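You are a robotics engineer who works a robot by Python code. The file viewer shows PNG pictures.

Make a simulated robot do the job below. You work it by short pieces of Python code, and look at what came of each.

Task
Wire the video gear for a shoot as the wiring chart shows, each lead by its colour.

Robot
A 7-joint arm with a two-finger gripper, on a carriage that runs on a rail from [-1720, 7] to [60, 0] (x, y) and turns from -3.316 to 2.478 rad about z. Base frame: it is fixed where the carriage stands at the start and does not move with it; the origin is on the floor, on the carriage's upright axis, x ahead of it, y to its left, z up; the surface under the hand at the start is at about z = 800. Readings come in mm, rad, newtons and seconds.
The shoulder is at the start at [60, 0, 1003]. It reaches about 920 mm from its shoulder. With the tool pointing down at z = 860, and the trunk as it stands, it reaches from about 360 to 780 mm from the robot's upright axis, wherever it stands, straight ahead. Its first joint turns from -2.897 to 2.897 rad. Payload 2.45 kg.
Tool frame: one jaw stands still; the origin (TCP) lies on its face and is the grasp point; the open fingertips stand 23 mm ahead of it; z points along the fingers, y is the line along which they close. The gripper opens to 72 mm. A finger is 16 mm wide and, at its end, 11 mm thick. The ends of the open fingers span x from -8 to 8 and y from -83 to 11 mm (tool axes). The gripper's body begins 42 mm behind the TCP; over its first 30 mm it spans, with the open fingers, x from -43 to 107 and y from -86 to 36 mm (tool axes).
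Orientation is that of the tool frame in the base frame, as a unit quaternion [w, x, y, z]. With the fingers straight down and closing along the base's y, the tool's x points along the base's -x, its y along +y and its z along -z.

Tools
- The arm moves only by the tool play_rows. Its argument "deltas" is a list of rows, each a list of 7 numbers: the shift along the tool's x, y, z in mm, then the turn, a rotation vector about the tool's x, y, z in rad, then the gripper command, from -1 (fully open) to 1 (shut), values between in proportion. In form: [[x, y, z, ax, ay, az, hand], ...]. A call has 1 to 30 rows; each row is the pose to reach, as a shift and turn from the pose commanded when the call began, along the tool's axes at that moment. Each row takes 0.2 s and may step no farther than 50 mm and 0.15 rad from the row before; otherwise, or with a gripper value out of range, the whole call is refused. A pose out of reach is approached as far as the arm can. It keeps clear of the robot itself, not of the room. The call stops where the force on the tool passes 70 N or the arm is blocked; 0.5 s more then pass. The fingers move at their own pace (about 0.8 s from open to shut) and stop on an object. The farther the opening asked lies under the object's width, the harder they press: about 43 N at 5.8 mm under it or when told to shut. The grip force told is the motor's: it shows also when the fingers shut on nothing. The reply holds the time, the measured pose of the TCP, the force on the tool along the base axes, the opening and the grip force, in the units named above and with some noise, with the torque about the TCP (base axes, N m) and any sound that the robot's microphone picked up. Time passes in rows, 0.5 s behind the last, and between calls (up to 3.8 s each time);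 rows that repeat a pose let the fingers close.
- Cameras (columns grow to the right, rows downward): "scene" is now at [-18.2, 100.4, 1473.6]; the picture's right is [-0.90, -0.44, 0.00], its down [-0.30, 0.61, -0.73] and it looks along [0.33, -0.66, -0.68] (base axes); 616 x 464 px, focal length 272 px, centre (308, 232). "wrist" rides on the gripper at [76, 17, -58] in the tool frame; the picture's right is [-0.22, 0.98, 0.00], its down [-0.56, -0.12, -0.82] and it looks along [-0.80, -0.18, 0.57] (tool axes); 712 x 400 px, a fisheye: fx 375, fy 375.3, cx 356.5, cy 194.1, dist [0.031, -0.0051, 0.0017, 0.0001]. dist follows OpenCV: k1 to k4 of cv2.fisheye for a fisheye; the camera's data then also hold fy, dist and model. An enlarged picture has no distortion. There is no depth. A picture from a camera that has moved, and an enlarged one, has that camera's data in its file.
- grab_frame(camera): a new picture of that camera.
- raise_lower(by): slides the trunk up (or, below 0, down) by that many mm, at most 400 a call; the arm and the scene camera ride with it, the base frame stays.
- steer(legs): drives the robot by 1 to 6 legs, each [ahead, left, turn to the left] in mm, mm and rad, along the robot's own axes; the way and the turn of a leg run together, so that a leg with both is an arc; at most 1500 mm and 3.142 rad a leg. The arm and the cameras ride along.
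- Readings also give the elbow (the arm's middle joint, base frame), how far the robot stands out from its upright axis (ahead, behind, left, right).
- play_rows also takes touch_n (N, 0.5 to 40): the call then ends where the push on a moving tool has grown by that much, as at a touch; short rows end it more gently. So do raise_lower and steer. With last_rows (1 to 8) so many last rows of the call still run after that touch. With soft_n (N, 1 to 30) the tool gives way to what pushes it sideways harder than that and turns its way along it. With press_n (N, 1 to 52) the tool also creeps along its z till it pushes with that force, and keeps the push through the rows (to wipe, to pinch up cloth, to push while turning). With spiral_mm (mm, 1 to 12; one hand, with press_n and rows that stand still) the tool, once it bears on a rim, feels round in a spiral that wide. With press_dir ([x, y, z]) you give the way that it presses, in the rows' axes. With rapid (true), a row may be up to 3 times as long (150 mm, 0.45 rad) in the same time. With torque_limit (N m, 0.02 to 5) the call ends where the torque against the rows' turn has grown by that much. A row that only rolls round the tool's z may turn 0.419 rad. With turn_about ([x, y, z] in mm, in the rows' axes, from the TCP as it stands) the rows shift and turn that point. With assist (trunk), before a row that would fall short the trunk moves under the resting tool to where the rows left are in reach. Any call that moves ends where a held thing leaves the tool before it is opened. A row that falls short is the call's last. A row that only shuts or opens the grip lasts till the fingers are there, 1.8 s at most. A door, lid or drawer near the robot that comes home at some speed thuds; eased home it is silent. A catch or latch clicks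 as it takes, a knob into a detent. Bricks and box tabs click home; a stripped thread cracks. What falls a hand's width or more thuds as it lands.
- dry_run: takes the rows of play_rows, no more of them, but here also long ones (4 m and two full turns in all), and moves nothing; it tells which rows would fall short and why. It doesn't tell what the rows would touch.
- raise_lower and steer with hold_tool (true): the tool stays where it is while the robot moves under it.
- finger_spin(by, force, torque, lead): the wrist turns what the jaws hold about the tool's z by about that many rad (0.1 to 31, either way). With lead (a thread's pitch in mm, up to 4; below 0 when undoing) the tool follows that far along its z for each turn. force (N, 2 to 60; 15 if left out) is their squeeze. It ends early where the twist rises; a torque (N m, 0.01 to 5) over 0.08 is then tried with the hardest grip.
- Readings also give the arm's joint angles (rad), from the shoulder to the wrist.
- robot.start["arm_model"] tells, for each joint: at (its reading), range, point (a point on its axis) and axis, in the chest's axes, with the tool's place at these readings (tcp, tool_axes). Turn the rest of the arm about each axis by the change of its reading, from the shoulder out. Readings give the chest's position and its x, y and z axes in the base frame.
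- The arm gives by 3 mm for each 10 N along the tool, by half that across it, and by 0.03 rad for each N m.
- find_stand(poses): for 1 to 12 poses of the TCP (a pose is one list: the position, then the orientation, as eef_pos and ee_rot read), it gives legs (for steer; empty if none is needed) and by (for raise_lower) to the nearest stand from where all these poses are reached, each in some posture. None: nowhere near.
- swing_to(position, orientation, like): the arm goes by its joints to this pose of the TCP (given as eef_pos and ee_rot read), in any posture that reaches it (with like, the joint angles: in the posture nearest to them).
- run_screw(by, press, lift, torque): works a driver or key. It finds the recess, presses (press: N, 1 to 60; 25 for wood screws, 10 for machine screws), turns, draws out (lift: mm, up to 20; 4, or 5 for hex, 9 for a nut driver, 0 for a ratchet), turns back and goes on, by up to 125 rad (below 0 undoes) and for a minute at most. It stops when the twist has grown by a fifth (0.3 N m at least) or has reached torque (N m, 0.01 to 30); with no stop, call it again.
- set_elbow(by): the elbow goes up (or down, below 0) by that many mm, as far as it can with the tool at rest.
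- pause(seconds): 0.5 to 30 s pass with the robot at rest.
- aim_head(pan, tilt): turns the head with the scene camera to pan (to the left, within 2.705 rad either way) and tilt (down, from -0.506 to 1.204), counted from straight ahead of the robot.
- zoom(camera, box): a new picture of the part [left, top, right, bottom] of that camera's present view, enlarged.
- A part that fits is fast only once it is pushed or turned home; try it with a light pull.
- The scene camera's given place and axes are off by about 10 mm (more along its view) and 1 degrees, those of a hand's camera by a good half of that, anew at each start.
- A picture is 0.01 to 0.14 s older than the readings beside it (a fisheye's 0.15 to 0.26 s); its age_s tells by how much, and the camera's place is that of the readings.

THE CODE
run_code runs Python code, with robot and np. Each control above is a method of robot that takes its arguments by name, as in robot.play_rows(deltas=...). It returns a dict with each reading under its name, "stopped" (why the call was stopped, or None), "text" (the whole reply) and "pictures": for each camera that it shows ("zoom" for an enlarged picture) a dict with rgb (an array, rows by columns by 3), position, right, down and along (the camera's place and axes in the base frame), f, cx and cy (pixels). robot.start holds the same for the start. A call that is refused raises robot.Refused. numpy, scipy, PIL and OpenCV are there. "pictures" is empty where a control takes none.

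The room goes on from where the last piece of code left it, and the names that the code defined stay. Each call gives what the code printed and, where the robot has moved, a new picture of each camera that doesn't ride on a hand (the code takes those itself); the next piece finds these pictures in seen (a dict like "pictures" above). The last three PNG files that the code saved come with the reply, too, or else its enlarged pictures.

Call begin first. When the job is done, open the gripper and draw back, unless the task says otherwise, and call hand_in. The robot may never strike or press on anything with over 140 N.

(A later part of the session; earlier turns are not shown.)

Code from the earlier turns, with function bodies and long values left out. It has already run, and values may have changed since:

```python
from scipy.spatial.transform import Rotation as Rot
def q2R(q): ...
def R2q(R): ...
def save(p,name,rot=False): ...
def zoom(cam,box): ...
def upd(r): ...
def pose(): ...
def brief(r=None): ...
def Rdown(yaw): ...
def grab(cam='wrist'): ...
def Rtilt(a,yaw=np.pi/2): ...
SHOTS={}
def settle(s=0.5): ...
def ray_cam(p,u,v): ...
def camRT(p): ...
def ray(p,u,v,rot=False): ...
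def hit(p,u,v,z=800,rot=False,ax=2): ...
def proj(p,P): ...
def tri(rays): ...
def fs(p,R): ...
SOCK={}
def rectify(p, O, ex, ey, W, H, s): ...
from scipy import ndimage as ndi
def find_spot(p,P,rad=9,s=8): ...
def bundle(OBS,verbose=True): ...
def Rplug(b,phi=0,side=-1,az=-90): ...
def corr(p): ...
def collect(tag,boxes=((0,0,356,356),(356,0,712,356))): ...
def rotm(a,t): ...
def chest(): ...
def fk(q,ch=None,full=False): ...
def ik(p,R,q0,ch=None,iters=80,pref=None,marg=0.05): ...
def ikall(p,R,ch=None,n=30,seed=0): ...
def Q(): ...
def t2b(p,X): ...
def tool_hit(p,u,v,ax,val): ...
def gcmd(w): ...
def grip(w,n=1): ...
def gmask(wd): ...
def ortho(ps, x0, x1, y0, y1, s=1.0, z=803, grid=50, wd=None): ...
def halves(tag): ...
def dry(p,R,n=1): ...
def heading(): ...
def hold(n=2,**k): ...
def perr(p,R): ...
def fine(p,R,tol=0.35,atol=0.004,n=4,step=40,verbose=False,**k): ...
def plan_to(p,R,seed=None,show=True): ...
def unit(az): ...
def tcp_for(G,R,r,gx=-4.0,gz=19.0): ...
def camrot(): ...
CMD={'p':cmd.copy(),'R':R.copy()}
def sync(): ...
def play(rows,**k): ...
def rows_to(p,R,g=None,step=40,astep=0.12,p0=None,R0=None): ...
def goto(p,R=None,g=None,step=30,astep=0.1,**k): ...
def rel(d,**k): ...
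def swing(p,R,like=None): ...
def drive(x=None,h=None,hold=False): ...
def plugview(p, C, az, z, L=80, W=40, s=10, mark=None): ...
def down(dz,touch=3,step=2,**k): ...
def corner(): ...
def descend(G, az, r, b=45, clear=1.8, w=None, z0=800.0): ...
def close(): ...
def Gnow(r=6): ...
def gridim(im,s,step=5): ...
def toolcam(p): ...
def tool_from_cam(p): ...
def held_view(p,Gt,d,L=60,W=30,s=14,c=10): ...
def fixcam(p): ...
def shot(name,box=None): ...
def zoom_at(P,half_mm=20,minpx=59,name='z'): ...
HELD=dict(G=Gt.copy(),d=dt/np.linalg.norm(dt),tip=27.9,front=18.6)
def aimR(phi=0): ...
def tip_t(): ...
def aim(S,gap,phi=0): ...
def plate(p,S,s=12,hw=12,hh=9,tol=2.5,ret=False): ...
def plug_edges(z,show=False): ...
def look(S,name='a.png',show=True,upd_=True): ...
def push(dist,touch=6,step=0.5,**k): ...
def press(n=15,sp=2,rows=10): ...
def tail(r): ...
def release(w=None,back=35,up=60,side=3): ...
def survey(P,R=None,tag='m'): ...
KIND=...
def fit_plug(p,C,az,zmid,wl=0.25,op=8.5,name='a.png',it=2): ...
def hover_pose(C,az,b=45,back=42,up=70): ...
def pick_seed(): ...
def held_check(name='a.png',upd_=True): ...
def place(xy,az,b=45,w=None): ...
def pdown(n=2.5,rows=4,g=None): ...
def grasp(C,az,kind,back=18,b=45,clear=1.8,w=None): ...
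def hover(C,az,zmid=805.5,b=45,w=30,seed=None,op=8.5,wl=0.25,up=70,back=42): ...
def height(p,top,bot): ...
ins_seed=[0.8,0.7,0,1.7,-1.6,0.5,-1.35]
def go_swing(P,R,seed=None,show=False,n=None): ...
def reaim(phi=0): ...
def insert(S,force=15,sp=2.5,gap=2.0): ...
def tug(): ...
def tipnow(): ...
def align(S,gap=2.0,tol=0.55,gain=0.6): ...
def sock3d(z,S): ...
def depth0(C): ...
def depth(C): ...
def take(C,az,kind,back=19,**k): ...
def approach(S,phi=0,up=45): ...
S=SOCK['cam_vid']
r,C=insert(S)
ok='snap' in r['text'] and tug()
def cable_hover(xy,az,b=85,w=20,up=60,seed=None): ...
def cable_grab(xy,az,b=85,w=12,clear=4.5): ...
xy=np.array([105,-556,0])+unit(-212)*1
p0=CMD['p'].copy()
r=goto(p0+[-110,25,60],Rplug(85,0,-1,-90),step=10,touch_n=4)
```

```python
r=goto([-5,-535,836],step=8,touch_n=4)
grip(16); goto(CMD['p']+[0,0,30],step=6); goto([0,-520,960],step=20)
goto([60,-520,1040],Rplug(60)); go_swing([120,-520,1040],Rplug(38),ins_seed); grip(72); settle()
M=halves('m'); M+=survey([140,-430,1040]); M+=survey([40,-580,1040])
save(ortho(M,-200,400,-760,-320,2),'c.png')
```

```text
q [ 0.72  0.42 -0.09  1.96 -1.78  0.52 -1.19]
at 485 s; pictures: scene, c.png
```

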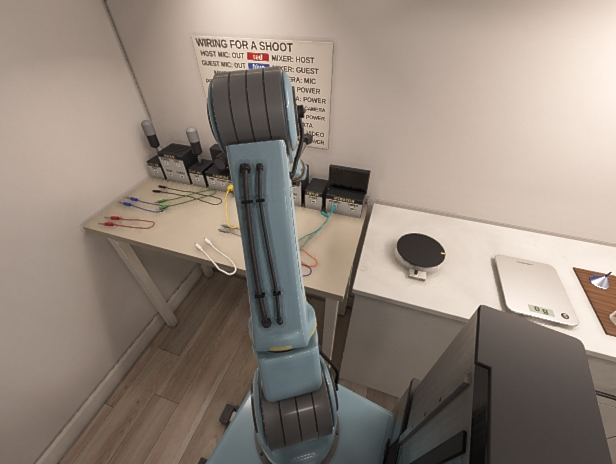

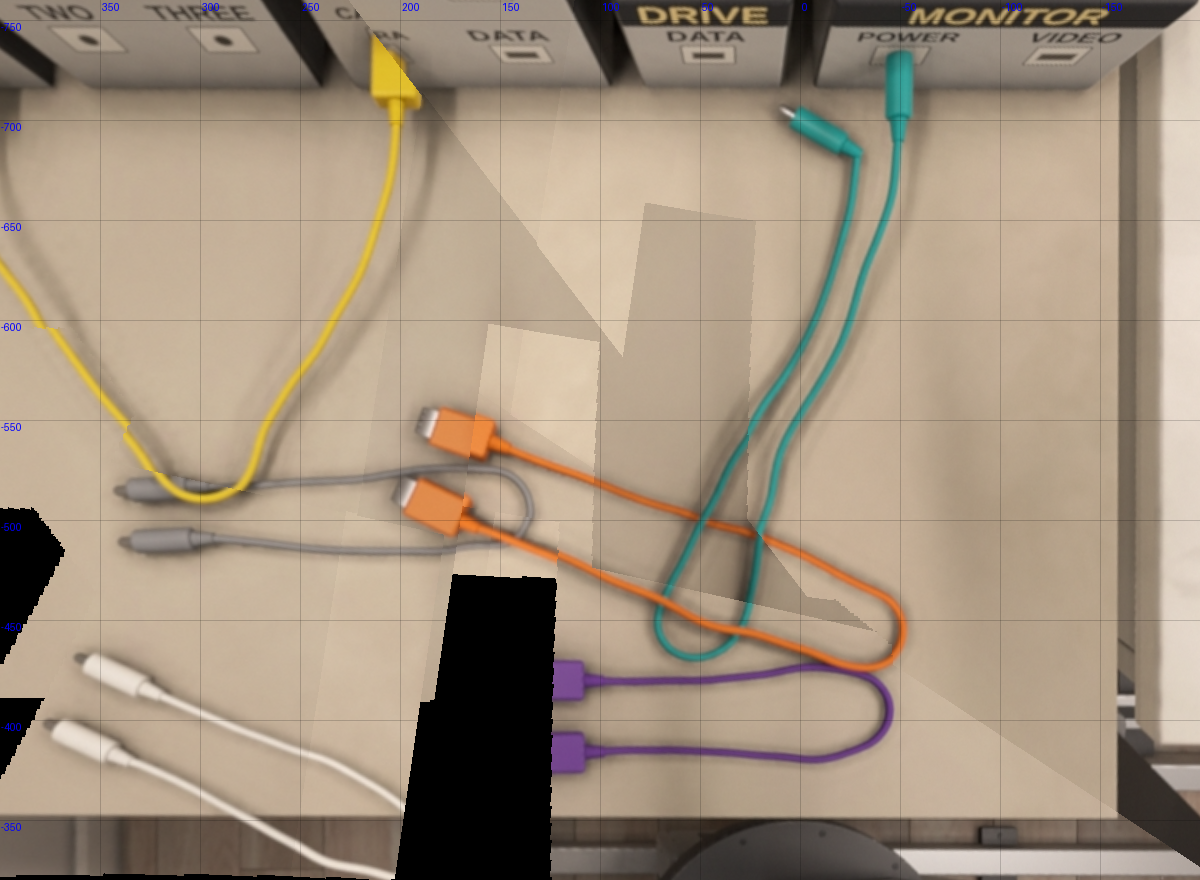

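```python
goto([100,-500,1020]); drive(x=-370)
C,az=hover([124,-421],-1,op=11,w=45)
```

```text
carriage [-374.7    2.2 1002.3] -0.16049594234501008
q [ 0.92  0.62  0.09  1.89 -1.59 -0.7  -2.  ]
plug centre [ 122.28 -419.19  805.5 ] az -0.8 width 20.8 length 29.7
at 495 s; pictures: scene, a.png
```

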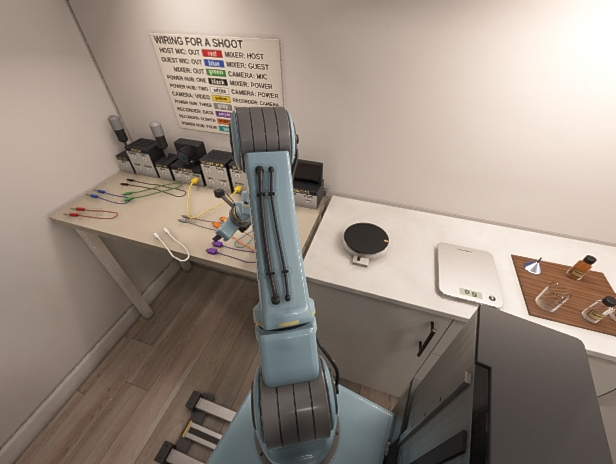

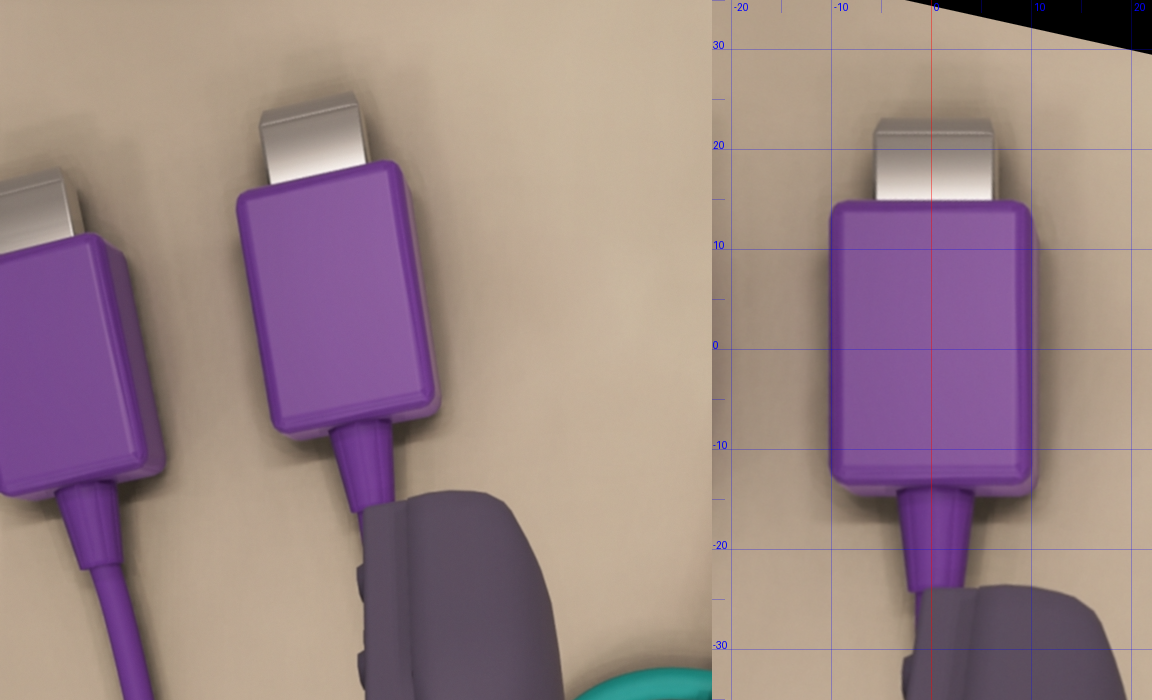

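```python
KIND['usb']=dict(r=9.9,h=5.4,L=28,tip=9.0)
take(C,az,'usb')
goto([60,-450,960],touch_n=4)
go_swing([40,-520,970],Rplug(45),ins_seed); save(shot('w'),'w.png')
S=SOCK['drive']; e,C=approach(S)
```

```text
err at 15 up [ 0.68 -1.03  0.28]
stopped in row 16: the force on the tool changed by as much as was asked; the commanded pose now lies on the row's line, as far along as the tool got corner [ 117.72 -429.72  800.48] aim [ 117.13 -430.62  800.  ] F [0.5, 0.0, 1.2]
pressed [ 118.22 -430.57  799.68] [0.1, -0.8, 3.3] [0.29, 0.3, 2.61]
t 504.0 pos [107.6, -430.3, 821.6] q [0.002, 0.923, -0.006, 0.384] F [-0.2, 0.3, 3.7] M [-0.01, -0.03, -0.02] w 18.8 42.9 stop None
corner [ 118.27 -430.41  799.71]
held [-4.2  -9.9  17.62] [0.7  0.   0.71]
plug lat -0.91 width 23.31 front 0.18 w 18.8 F [0.8, -0.7, 0.0]
q [ 0.67  0.63  0.01  1.74 -1.49  0.61 -1.42]
[ 0.85  1.04  0.03  1.27 -1.44  0.5  -1.57]
plug lat -0.72 width 20.44 front 0.14 | socket-S [ 1.12  0.98 -1.16] [23.79 17.88  0.28] | tip-socket [-1.71 10.18  1.64] axis [  -0.07 -100.      0.21] F [0.4, 0.6, -0.5]
at 527 s; pictures: scene, h.png, w.png, a.png
```

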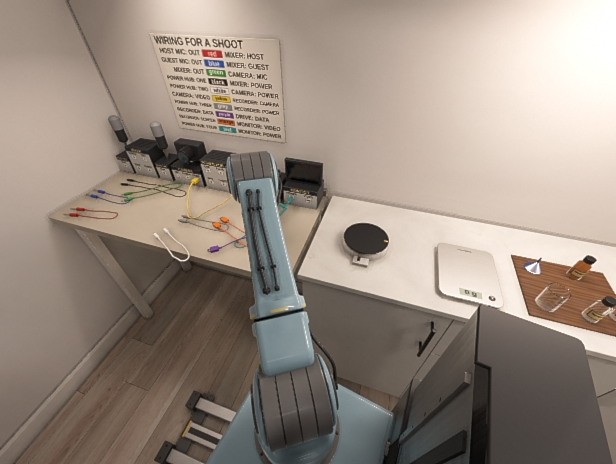

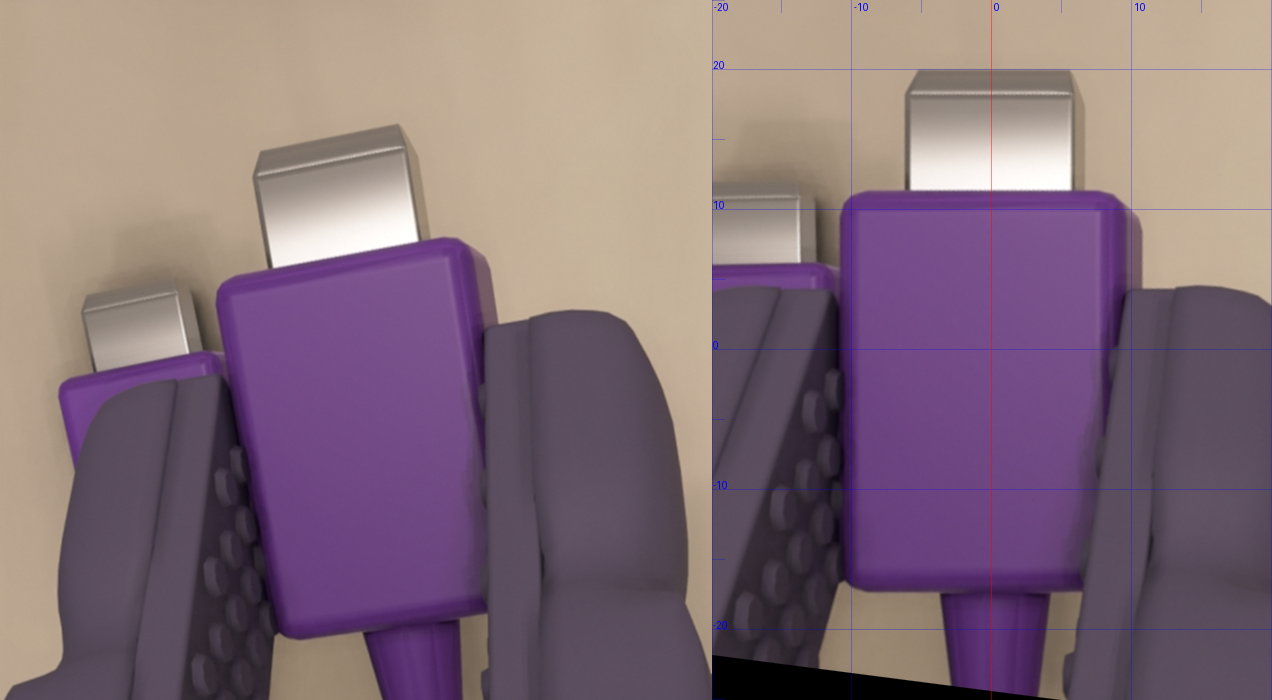

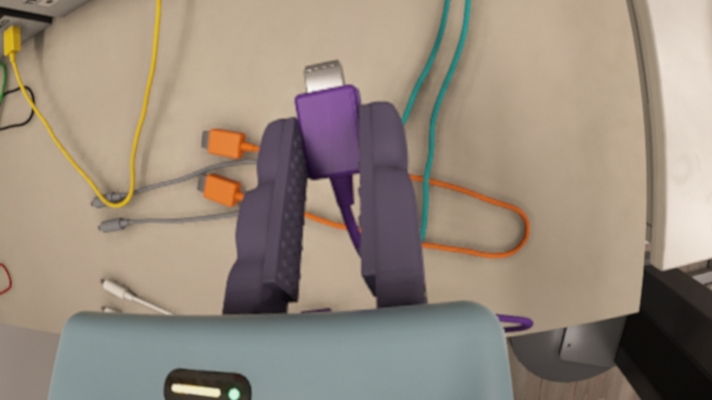

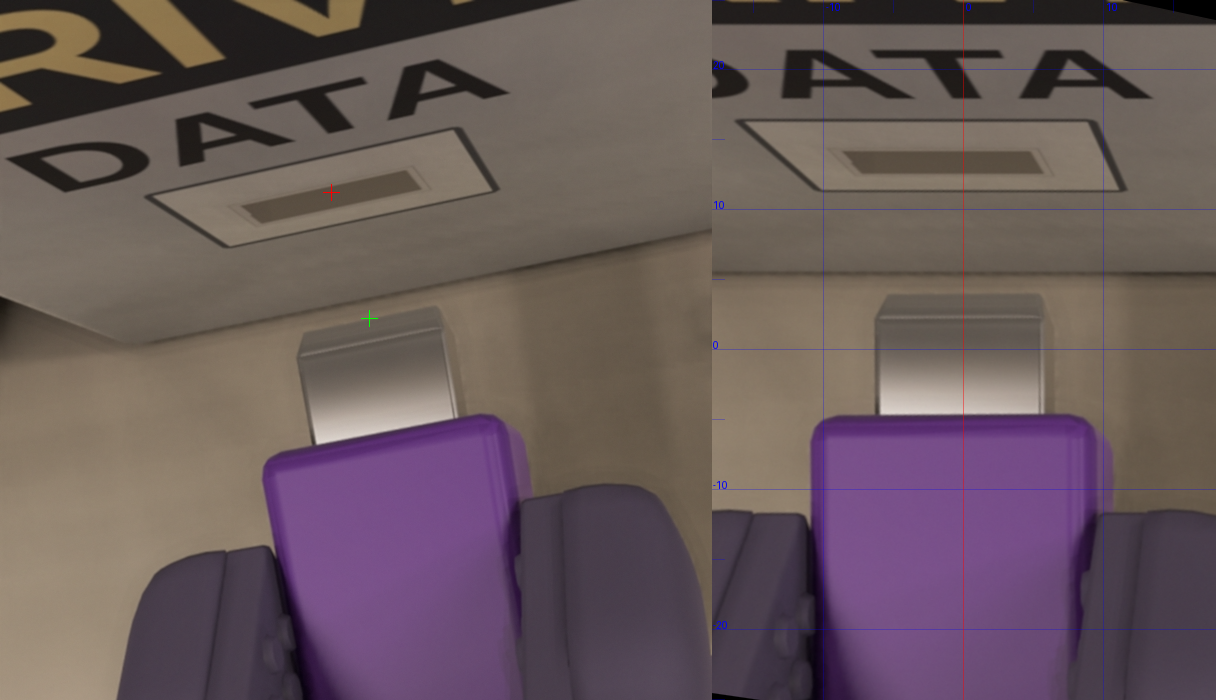

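```python
def finish(r,C,w=None,up=30):
    ok='snap' in r['text'] and tug()
    print('seated',ok)
    if ok:
        release(w=w,up=up); settle(); z=zoom_at(C+[0,15,0],30); save(np.hstack([SHOTS['in']['rgb'],z['rgb']]),'a.png')
        rel([0,40,80])
    return ok
r,C=insert(S)
if finish(r,C,29):
    M=survey([50,-560,1040]); M+=survey([100,-430,1040]); 
    save(ortho(M,-200,400,-760,-320,2),'c.png')
```

```text
plug lat -0.72 width 20.44 front 0.12 | socket-S [ 1.12  0.91 -1.19] [23.79 17.88  0.27] | tip-socket [-1.67 10.25  1.77] axis [  -0.07 -100.      0.21] F [-0.2, 0.7, 0.0]
plug lat -0.70 width 20.45 front 0.11 | socket-S [ 1.35  1.03 -1.49] [23.79 17.9   0.26] | tip-socket [-1.1   8.07  0.37] axis [  -0.14 -100.      0.24] F [0.2, -0.3, 0.2]
   e [0.37 6.81 0.16]
   e [0.62 3.95 0.19]
   e [-1.42  1.61 -0.08]
   e [0.38 1.48 0.72]
   e [ 1.29  1.51 -1.76]
   e [-1.01  3.11  0.15]
   e [ 0.22  2.55 -0.27]
before [ 0.22  2.55 -0.27]
touched [-1.12 -0.51  1.46] ['ft_force: [0.1, 0.0, 2.0]', 'moment: [-0.07, 0.01, 0.05]', 'gripper_width: 18.8', 'gripper_force: 43.0', "stopped in row 9: the force on the tool changed by as much as was asked; the commanded pose now lies on the row's line, as far along as the tool got"]
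['ft_force: [-0.7, 4.1, 2.4]', 'mean force: [-1.2, 7.99, 2.18]', 'moment: [-0.09, 0.0, -0.04]', 'gripper_width: 18.8', 'gripper_force: 43.0', 'the tool went since the first touch: [-0.4, -7.4, 2.4]', 'heard: snap', 'stopped in row 10: it sank and bears again, or is held from two sides; the commanded pose is now the measured one']
depth [-0.04 -9.55  1.03]
pull -2.9 N, gave 0.10 mm
seated True
t 550.1 pos [31.7, -672.9, 920.3] q [0.253, 0.67, -0.654, 0.245] F [0.1, 0.2, 0.5] M [0.0, -0.02, -0.03] w 28.7 0.1 stop None
at 555 s; pictures: scene, a.png, c.png
```

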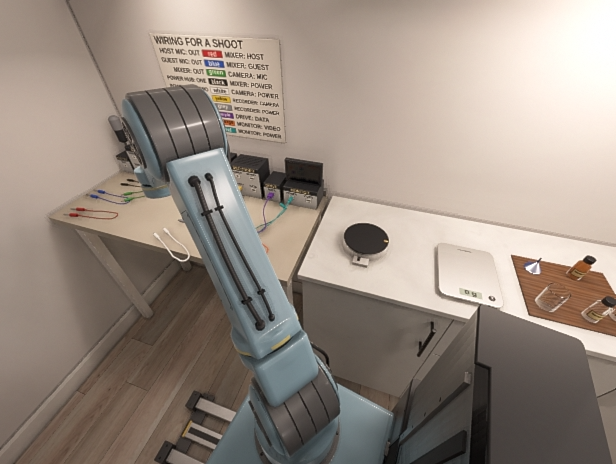

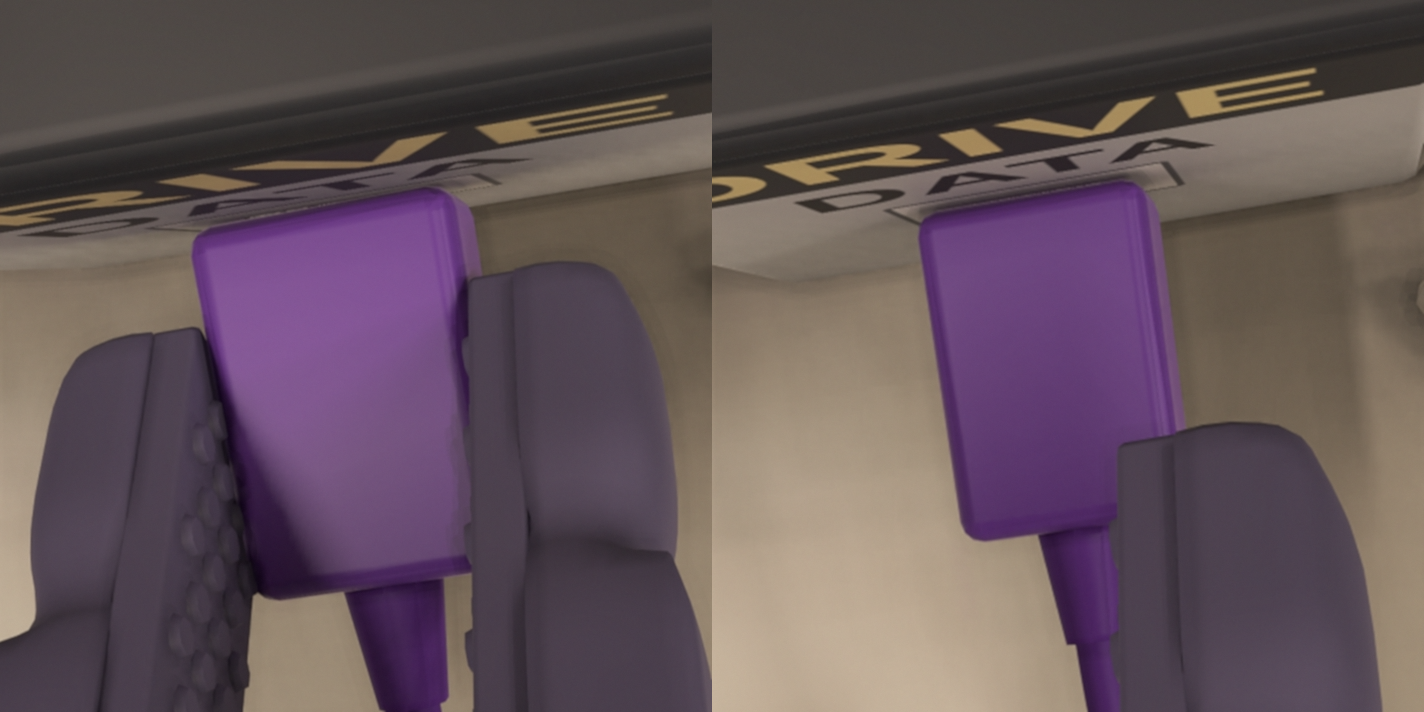

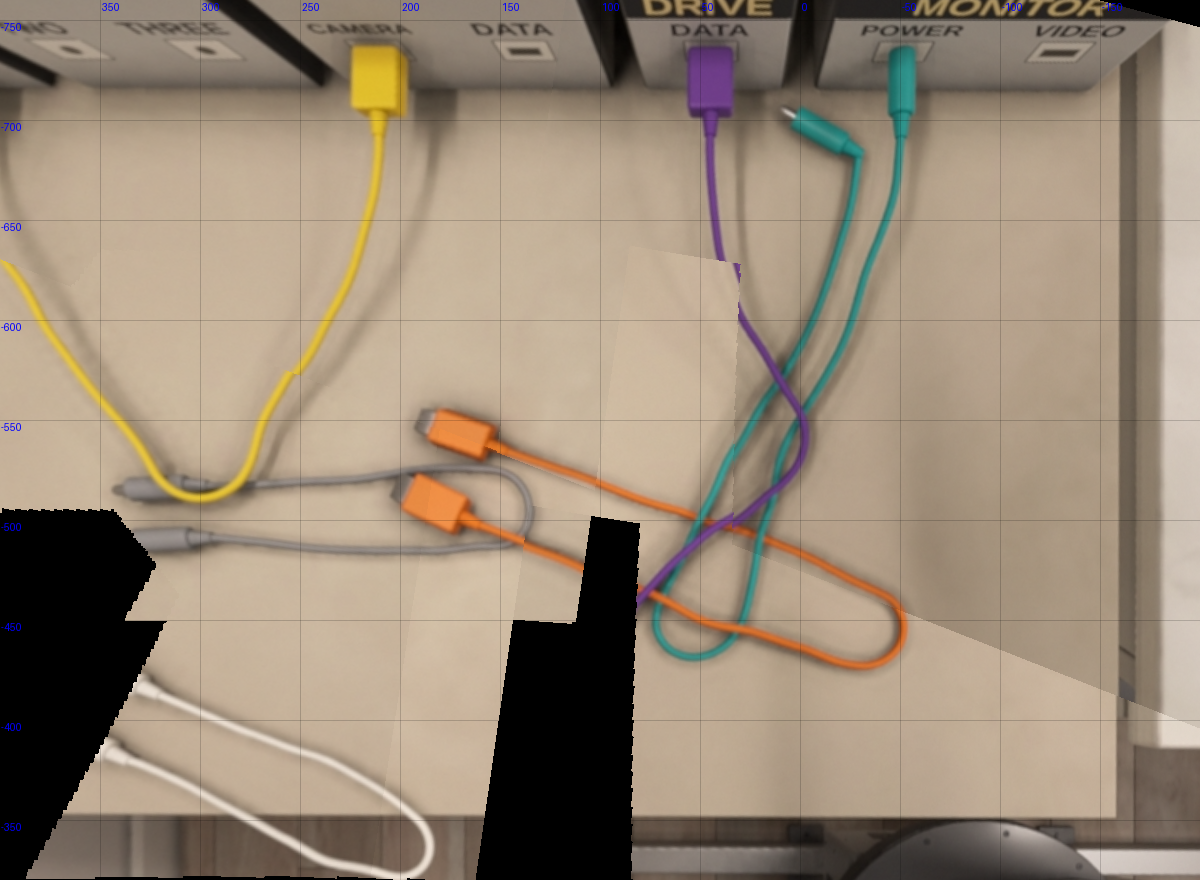

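```python
M=survey([20,-430,1000])
save(ortho(M,-100,300,-620,-320,3),'c.png')
```

```text
at 557 s; pictures: scene, c.png
```

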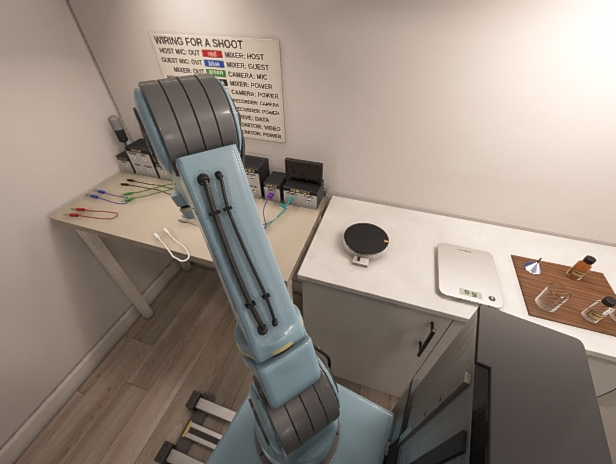

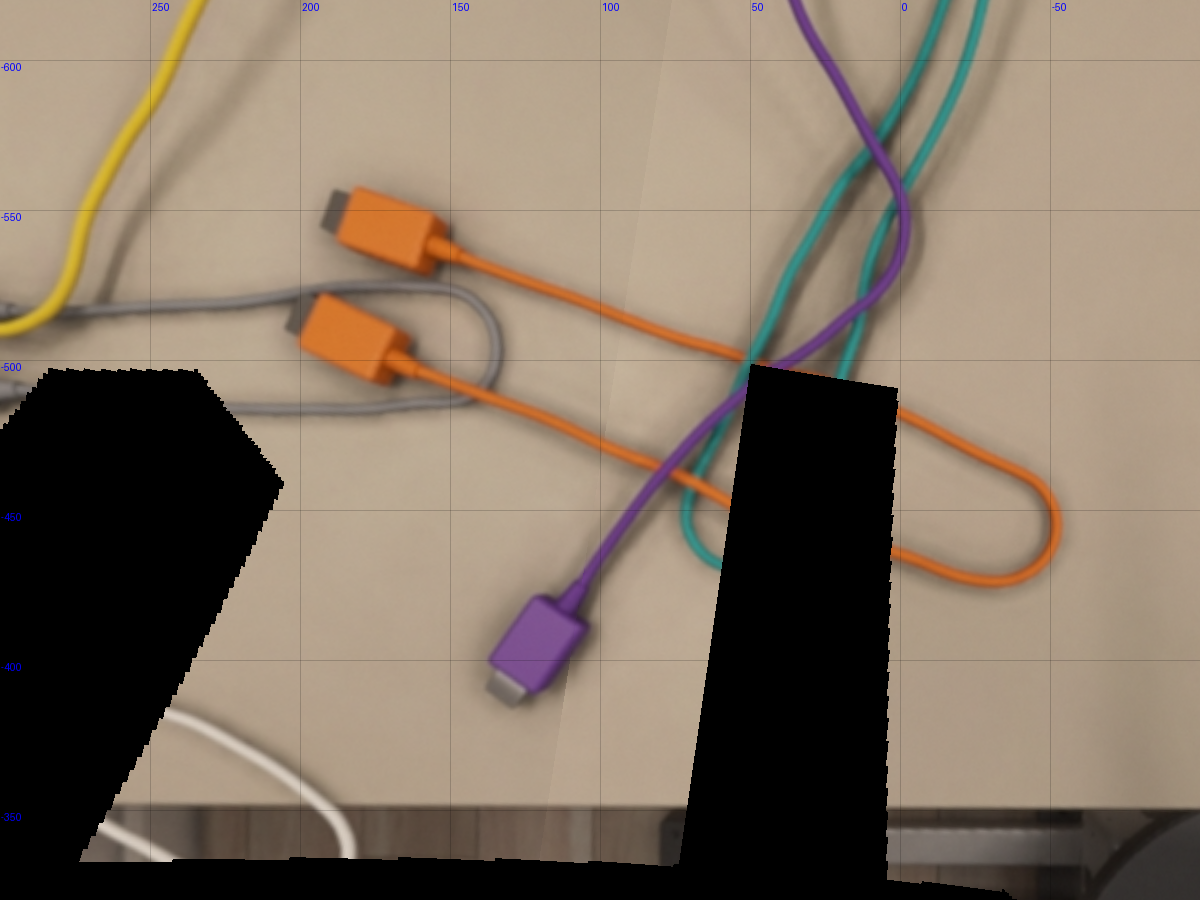

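```python
P,R=hover_pose([121,-405],56); q=plan_to(P+[0,0,50],R,pick_seed())
C,az=hover([121,-405],56,op=11,w=45)
```

```text
q0 [ 0.53  0.45 -0.    2.05 -1.83  0.76 -1.05] q [ 0.94  0.95  0.17  1.18 -2.05 -1.67 -1.67] 0.03 0.0
    [  18.71 -430.45 1001.81] [-0.   -0.79 -0.62] [-0.   -0.62  0.79]
    [  90.9  -450.49  983.2 ] [ 0.3  -0.66 -0.69] [ 0.28 -0.64  0.72]
    [ 144.31 -455.38  970.74] [ 0.53 -0.43 -0.73] [ 0.53 -0.5   0.68]
    [ 172.86 -451.15  962.66] [ 0.66 -0.16 -0.74] [ 0.7  -0.25  0.67]
    [ 173.67 -444.89  956.54] [ 0.67  0.13 -0.73] [0.73 0.07 0.68]
    [ 147.16 -443.38  950.15] [ 0.58  0.39 -0.72] [0.62 0.36 0.7 ]
    [  96.55 -451.94  942.27] [ 0.4   0.59 -0.71] [0.4  0.59 0.71]
q [ 0.96  0.95  0.21  1.18 -2.08 -1.67 -1.66]
plug centre [ 117.96 -406.51  805.5 ] az 54.4 width 20.8 length 29.5
at 566 s; pictures: scene, a.png
```

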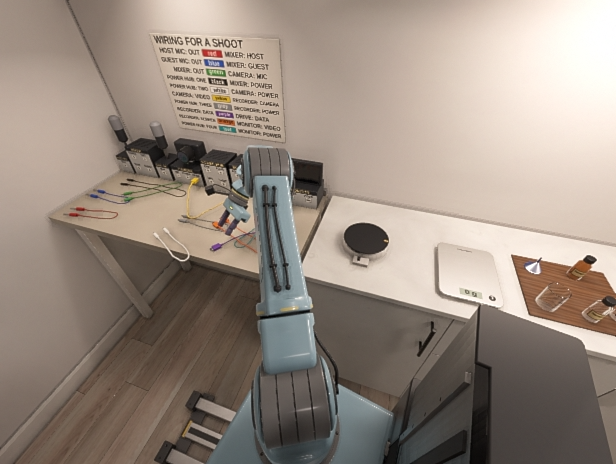

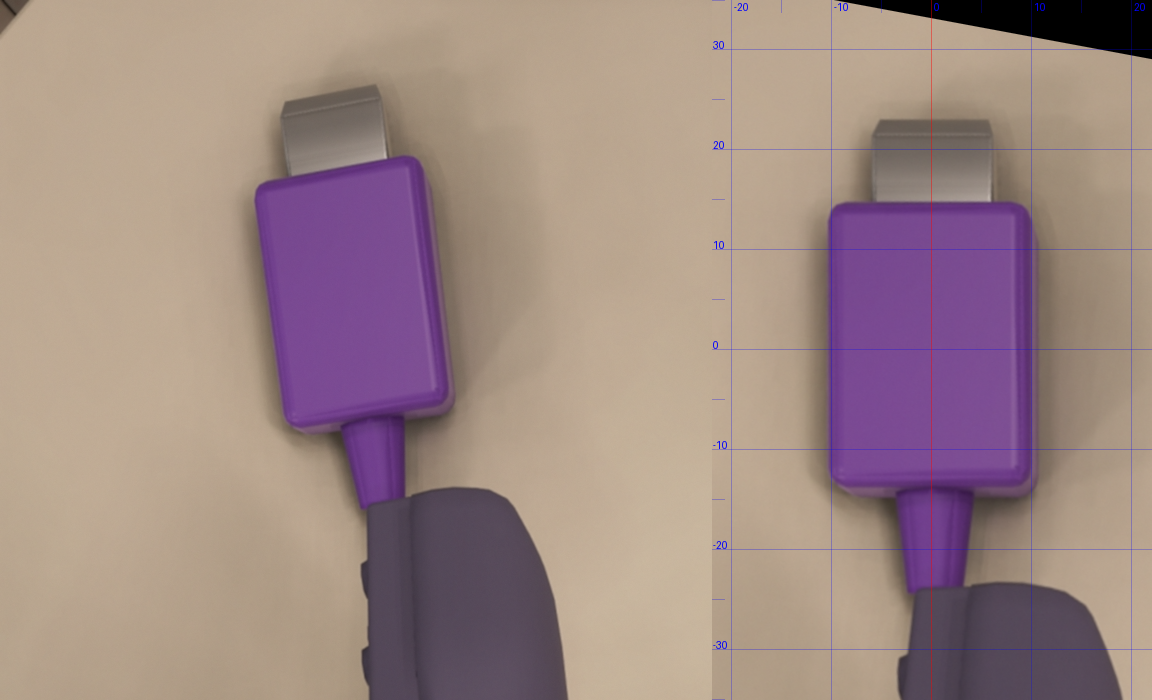

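```python
take(C,az,'usb')
goto([80,-490,940],touch_n=4)
go_swing([100,-560,950],Rplug(45),ins_seed,True); save(shot('w'),'w.png')
drive(x=-280,hold=True)
S=SOCK['rec_data']; e,C=approach(S)
```

```text
err at 15 up [ 0.06 -1.11 -0.82]
stopped in row 15: the force on the tool changed by as much as was asked; the commanded pose now lies on the row's line, as far along as the tool got corner [ 123.87 -416.82  800.1 ] aim [ 124.41 -417.26  800.  ] F [-0.6, -0.5, 0.0]
pressed [ 123.65 -416.57  800.12] [0.6, 0.0, 2.9] [0.1, -0.7, 2.59]
t 574.4 pos [117.3, -425.2, 822.0] q [-0.175, 0.822, 0.42, 0.342] F [0.9, 0.0, 3.5] M [0.02, -0.02, 0.01] w 18.8 43.2 stop None
corner [ 123.55 -416.54  800.12]
held [-3.49 -9.9  18.32] [0.7  0.   0.71]
plug lat 0.06 width 21.69 front 1.31 w 18.8 F [0.1, 1.1, -0.5]
q0 [ 0.99  1.01  0.17  1.05 -2.03 -1.77 -1.6 ] q [ 0.68  0.8   0.08  1.46 -1.39  0.71 -1.61] 0.0 0.0
    [  80.61 -490.74  940.25] [ 0.42  0.58 -0.7 ] [0.41 0.57 0.71]
    [ 150.91 -504.48  953.97] [ 0.68  0.36 -0.64] [0.52 0.37 0.77]
    [ 195.02 -531.48  966.89] [ 0.81  0.07 -0.58] [0.57 0.12 0.81]
    [ 208.89 -561.75  973.31] [ 0.8  -0.25 -0.55] [ 0.53 -0.15  0.83]
    [ 193.29 -583.4   970.88] [ 0.63 -0.52 -0.57] [ 0.41 -0.4   0.82]
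    [ 153.8  -585.35  961.36] [ 0.35 -0.69 -0.64] [ 0.23 -0.6   0.77]
    [ 100. -560.  950.] [-0.   -0.71 -0.71] [ 0.   -0.71  0.71]
q [ 0.68  0.81  0.07  1.46 -1.38  0.7  -1.62]
carriage [-279.9    0.  1002.3] -0.16059466039712092
[ 0.84  1.02  0.    1.32 -1.46  0.47 -1.52]
plug lat -0.54 width 21.82 front -0.17 | socket-S [ 1.1  -0.57 -0.88] [23.79 17.94  0.29] | tip-socket [-2.14 10.93  2.89] axis [  -0.1  -100.      0.17] F [-0.3, -0.2, -0.1]
at 601 s; pictures: scene, h.png, w.png, a.png
```

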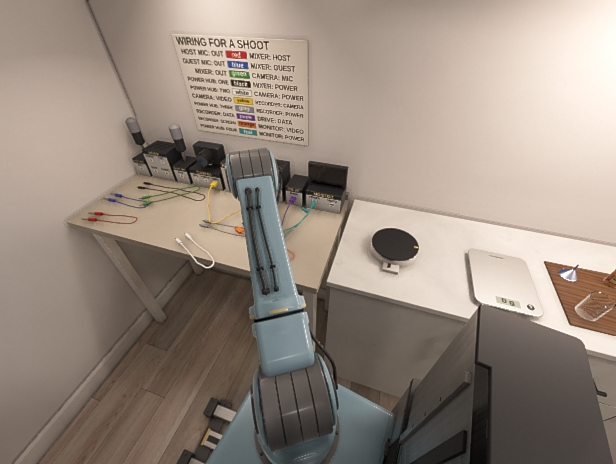

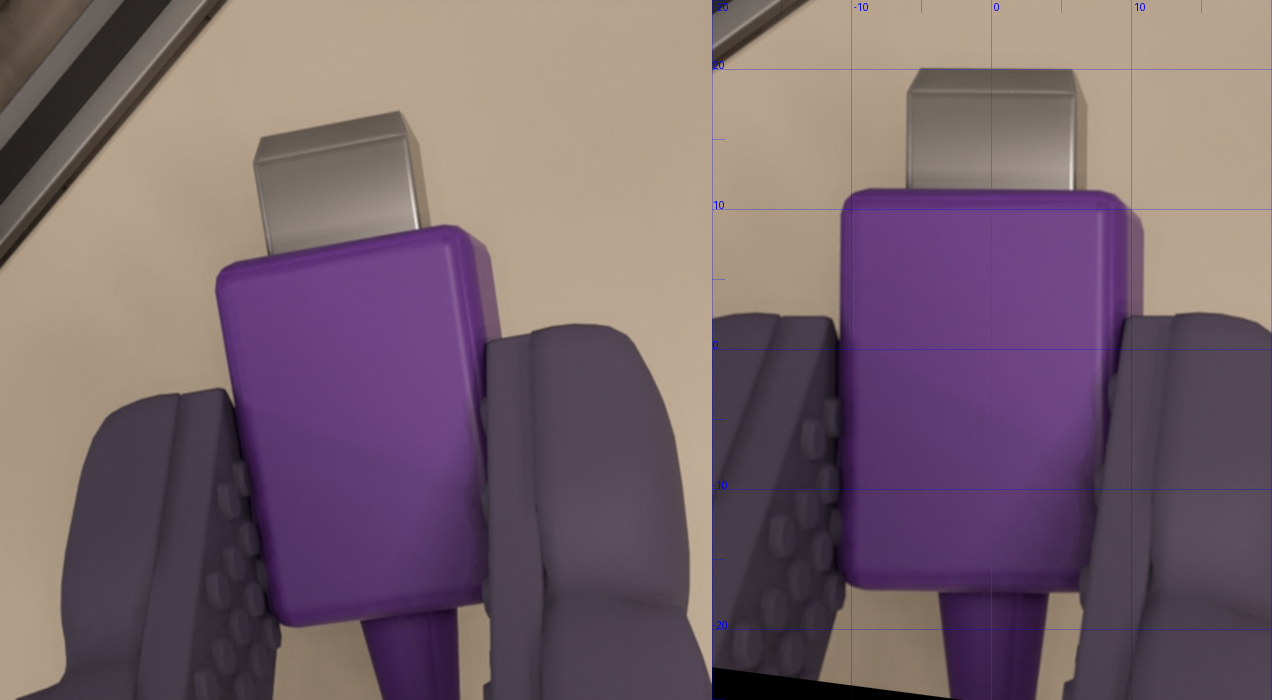

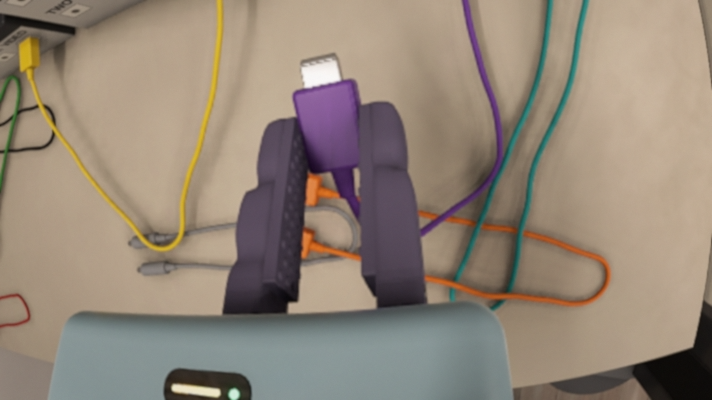

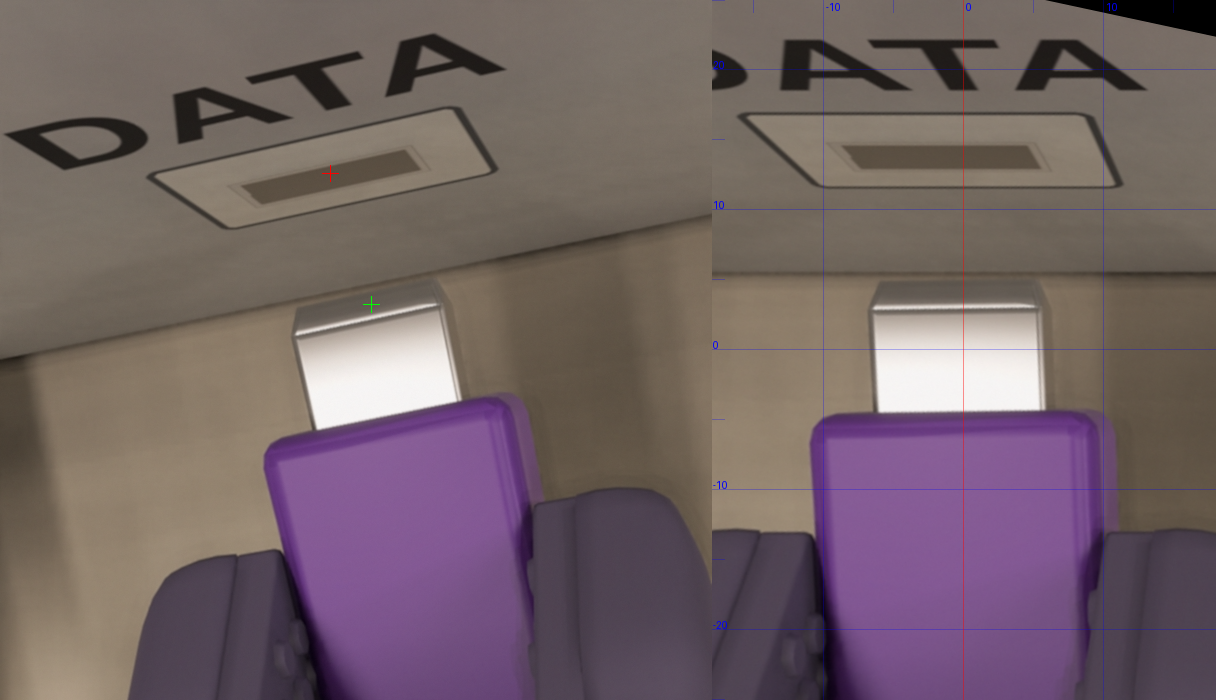

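```python
def edge_pts(z,G,d,lat0,ts,tol=1.6,s=14):
    # lateral position of the strongest edge near lat0 at stations ts (mm ahead of G)
    im=rectify(toolcam(z),G,[0,1,0],-d,44,130,s).astype(float); h,w=im.shape[:2]; cy,cx=(h-1)/2,(w-1)/2; out=[]
    for t in ts:
        v=int(cy-t*s); prof=im[v-7:v+8].mean(0)
        g=np.linalg.norm(ndi.gaussian_filter1d(prof,1.2,axis=0,order=1),axis=1); i0=int(cx+(lat0-tol)*s); i=i0+np.argmax(g[i0:int(cx+(lat0+tol)*s)])
        j=np.arange(i-3,i+4); ww=np.maximum(g[j]-0.5*g[i],0); out.append(((j*ww).sum()/max(ww.sum(),1e-9)-cx)/s)
    return np.array(out)
G_,d_=HELD['G'].copy(),HELD['d'].copy()
for nm in ('h','lk'):
    zz=SHOTS[nm]; print(nm,'L',edge_pts(zz,G_,d_,-10.3,[16,14,12,10,8,6,4,2,0,-2,-4,-6]),'R',edge_pts(zz,G_,d_,11.3,[15,14,13,12],0.9),'tipL',edge_pts(zz,G_,d_,-6,[21,23,25],1),'tipR',edge_pts(zz,G_,d_,6,[21,23,25],1))
save(np.hstack([held_view(SHOTS[n],G_,d_,L=44,W=30,s=20,c=11) for n in ('h','lk')]),'a.png')
```

```text
h L [-10.29 -10.31 -10.32 -10.33 -10.35 -10.36 -10.62 -11.33 -10.08 -10.02 -11.   -10.84] R [11.39 11.38 11.37 11.36] tipL [-5.64 -5.62 -5.59] tipR [6.34 6.37 6.39]
lk L [-10.94 -10.8  -10.68 -10.45 -10.05  -9.4   -8.98  -9.32  -9.82 -10.39 -21.96 -21.96] R [10.92 10.96 11.   11.02] tipL [-6.21 -6.3  -6.4 ] tipR [5.78 5.7  5.18]
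at 601 s; pictures: a.png
```

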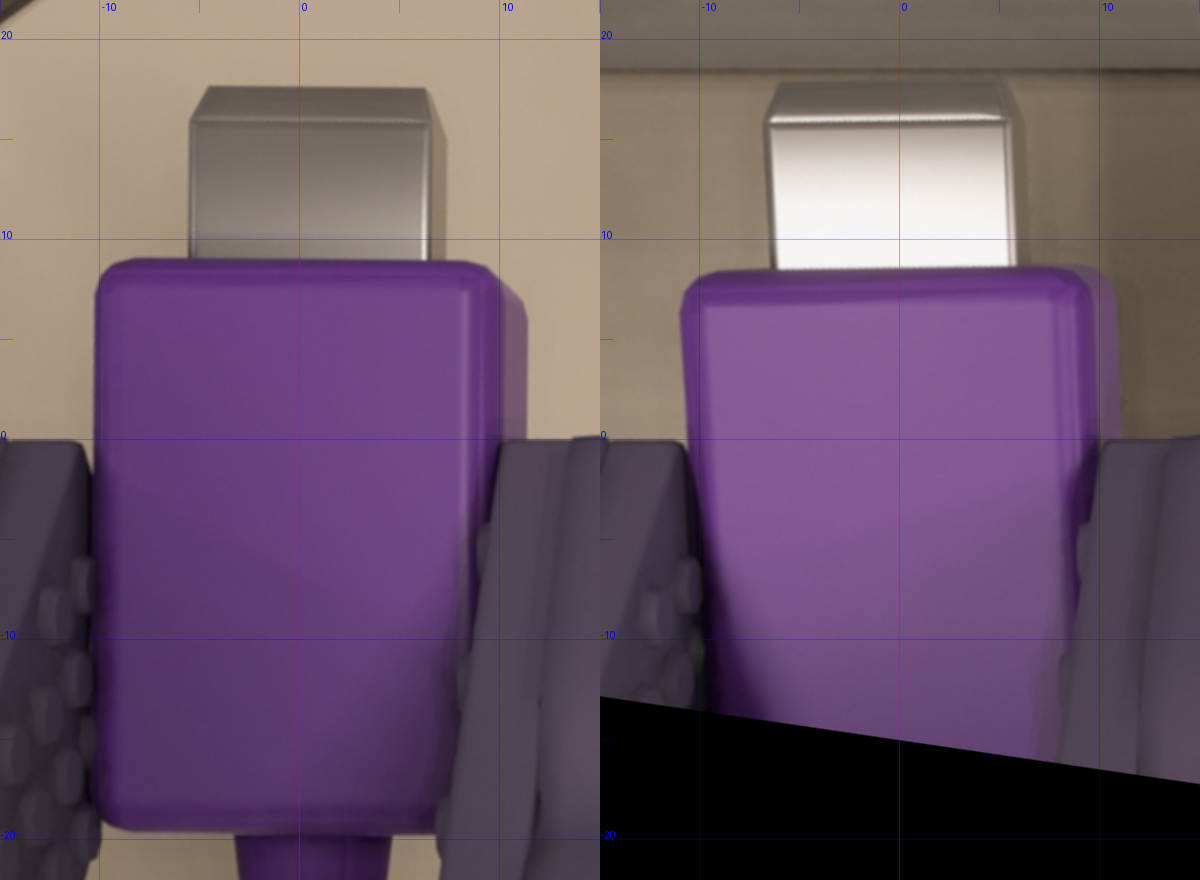

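```python
def tilt_held(pitch_deg,yaw_deg,t,dh,dlat=0):
    # turn the model about the point t ahead of G; dh, dlat: shift of that point (up, right)
    d=HELD['d']; up=np.cross(d,[0,1,0]); up/=np.linalg.norm(up)
    if up[0]<0: up=-up
    piv=HELD['G']+t*d+dh*up+np.array([0,dlat,0])
    d2=d+np.tan(np.radians(pitch_deg))*up+np.tan(np.radians(yaw_deg))*np.array([0,1,0]); d2/=np.linalg.norm(d2)
    HELD['d']=d2; HELD['G']=piv-t*d2
tilt_held(8.3,-0.9,16,0.9,0.2)
rel([0,6,0]); reaim(); e,C=look(S)
zz=SHOTS['lk']; print('L',edge_pts(zz,HELD['G'],HELD['d'],-10.8,[16,14,12,10,8]),'R',edge_pts(zz,HELD['G'],HELD['d'],10.9,[15,14,13,12],0.9),'tipL',edge_pts(zz,HELD['G'],HELD['d'],-6,[21,23,25],1))
p=dict(SHOTS['k5_0']); p=corr(p); save(gridim(rectify(p,np.array([157,-716.2,895]),[-1,0,0],[0,0,-1],160,110,5),5),'b.png')
```

```text
plug lat -0.58 width 20.55 front 0.09 | socket-S [ 1.52  0.36 -1.09] [23.79 17.93  0.22] | tip-socket [-1.64 17.4   4.74] axis [  0.41 -99.99   0.  ] F [0.5, -0.1, -0.3]
L [-10.86 -10.85 -10.84 -10.82 -10.42] R [10.83 10.82 10.82 10.83] tipL [-5.87 -5.86 -6.25]
at 603 s; pictures: scene, a.png, b.png
```

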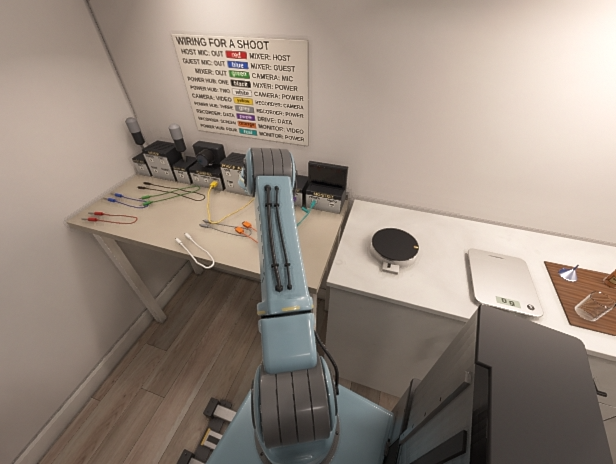

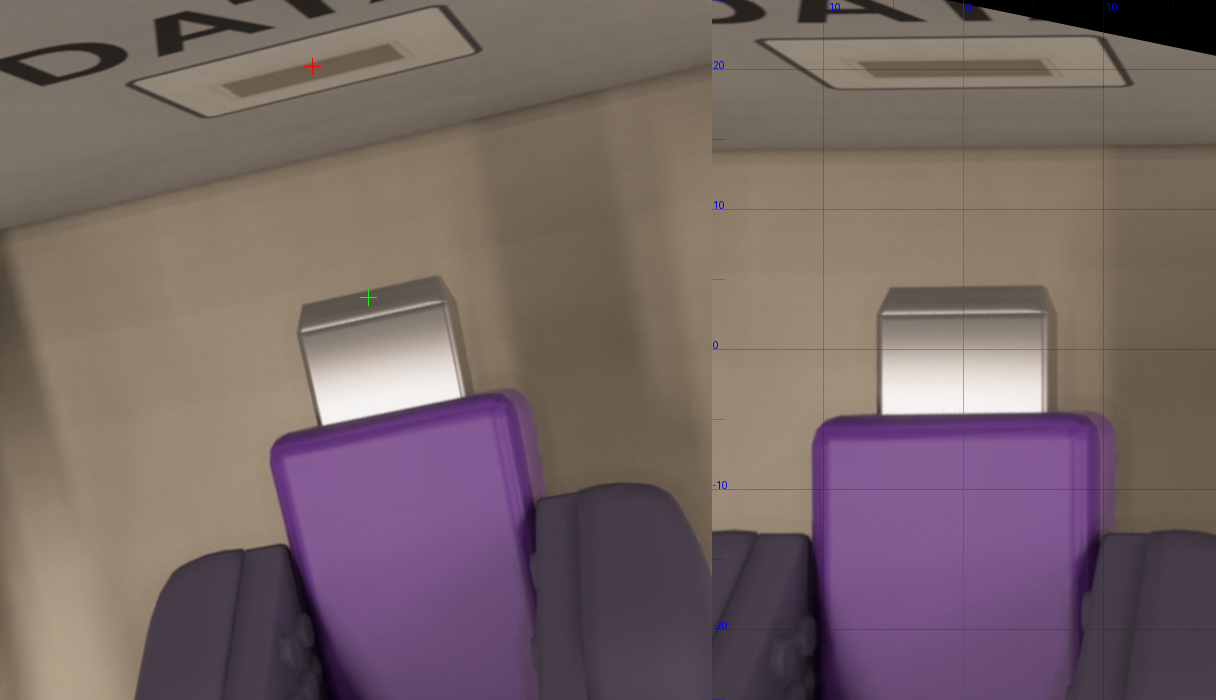

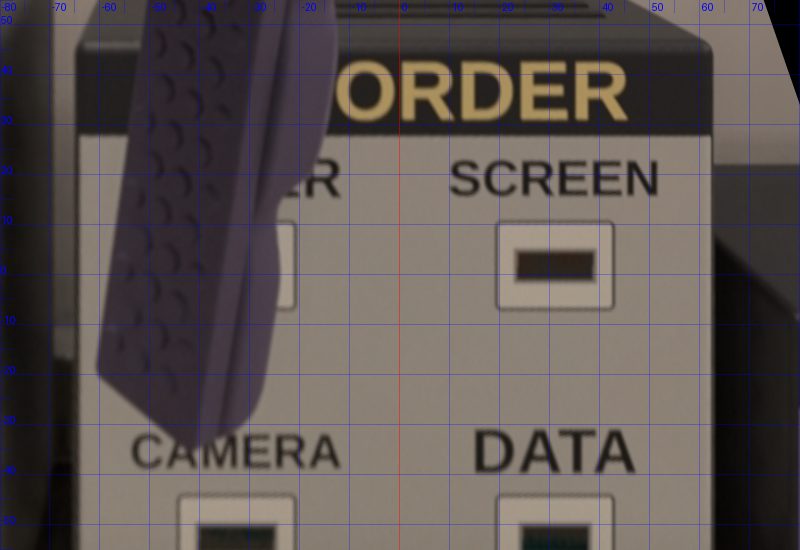

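```python
tip=CMD['p']+CMD['R']@tip_t(); R=CMD['R']@Rot.from_rotvec([0,np.radians(4),0]).as_matrix(); print(R@HELD['d'],R[:,2])
goto(tip-R@tip_t()+[1,-4,-3],R)
r,C=insert(S)
if finish(r,C,29):
    M=survey([120,-560,1040]); M+=survey([60,-450,1020]); 
    save(ortho(M,-200,400,-760,-320,2),'c.png')
```

```text
[ 0.   -1.    0.07] [-0.01 -0.65 -0.76]
plug lat -0.03 width 21.66 front 0.23 | socket-S [ 1.06 -0.54 -0.9 ] [23.79 17.86  0.24] | tip-socket [-0.56 12.74  2.1 ] axis [  0.31 -99.77   6.64] F [0.3, 0.2, 0.1]
plug lat 0.01 width 21.65 front 0.38 | socket-S [ 0.82  0.26 -1.53] [23.79 18.02  0.21] | tip-socket [-0.63  8.94  0.9 ] axis [  0.1  -99.79   6.51] F [-0.2, 0.6, -0.2]
   e [-0.02  7.97  0.79]
   e [-0.09  4.53 -1.08]
   e [1.13 1.34 1.4 ]
   e [0.6  1.55 1.56]
   e [-0.6   2.03 -1.34]
   e [-1.26  1.87 -1.23]
   e [-0.13  1.73 -0.52]
before [-0.13  1.73 -0.52]
touched [ 0.27 -0.67  0.82] ['ft_force: [0.9, -0.5, 0.0]', 'moment: [-0.03, 0.01, 0.03]', 'gripper_width: 18.8', 'gripper_force: 43.1', "stopped in row 11: the force on the tool changed by as much as was asked; the commanded pose now lies on the row's line, as far along as the tool got"]
['ft_force: [-0.5, 4.0, 2.2]', 'mean force: [-1.08, 8.89, 1.81]', 'moment: [0.06, 0.0, -0.02]', 'gripper_width: 18.3', 'gripper_force: 42.5', 'the tool went since the first touch: [-0.4, -7.2, 2.4]', 'heard: snap', 'stopped in row 10: it sank and bears again, or is held from two sides; the commanded pose is now the measured one']
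depth [ 0.74 -7.8   1.05]
pull -3.5 N, gave 0.10 mm
seated True
t 627.4 pos [114.3, -672.4, 919.3] q [-0.231, -0.67, 0.67, -0.221] F [0.1, -1.0, -0.7] M [-0.01, 0.0, 0.0] w 28.7 0.0 stop None
at 633 s; pictures: scene, a.png, c.png
```

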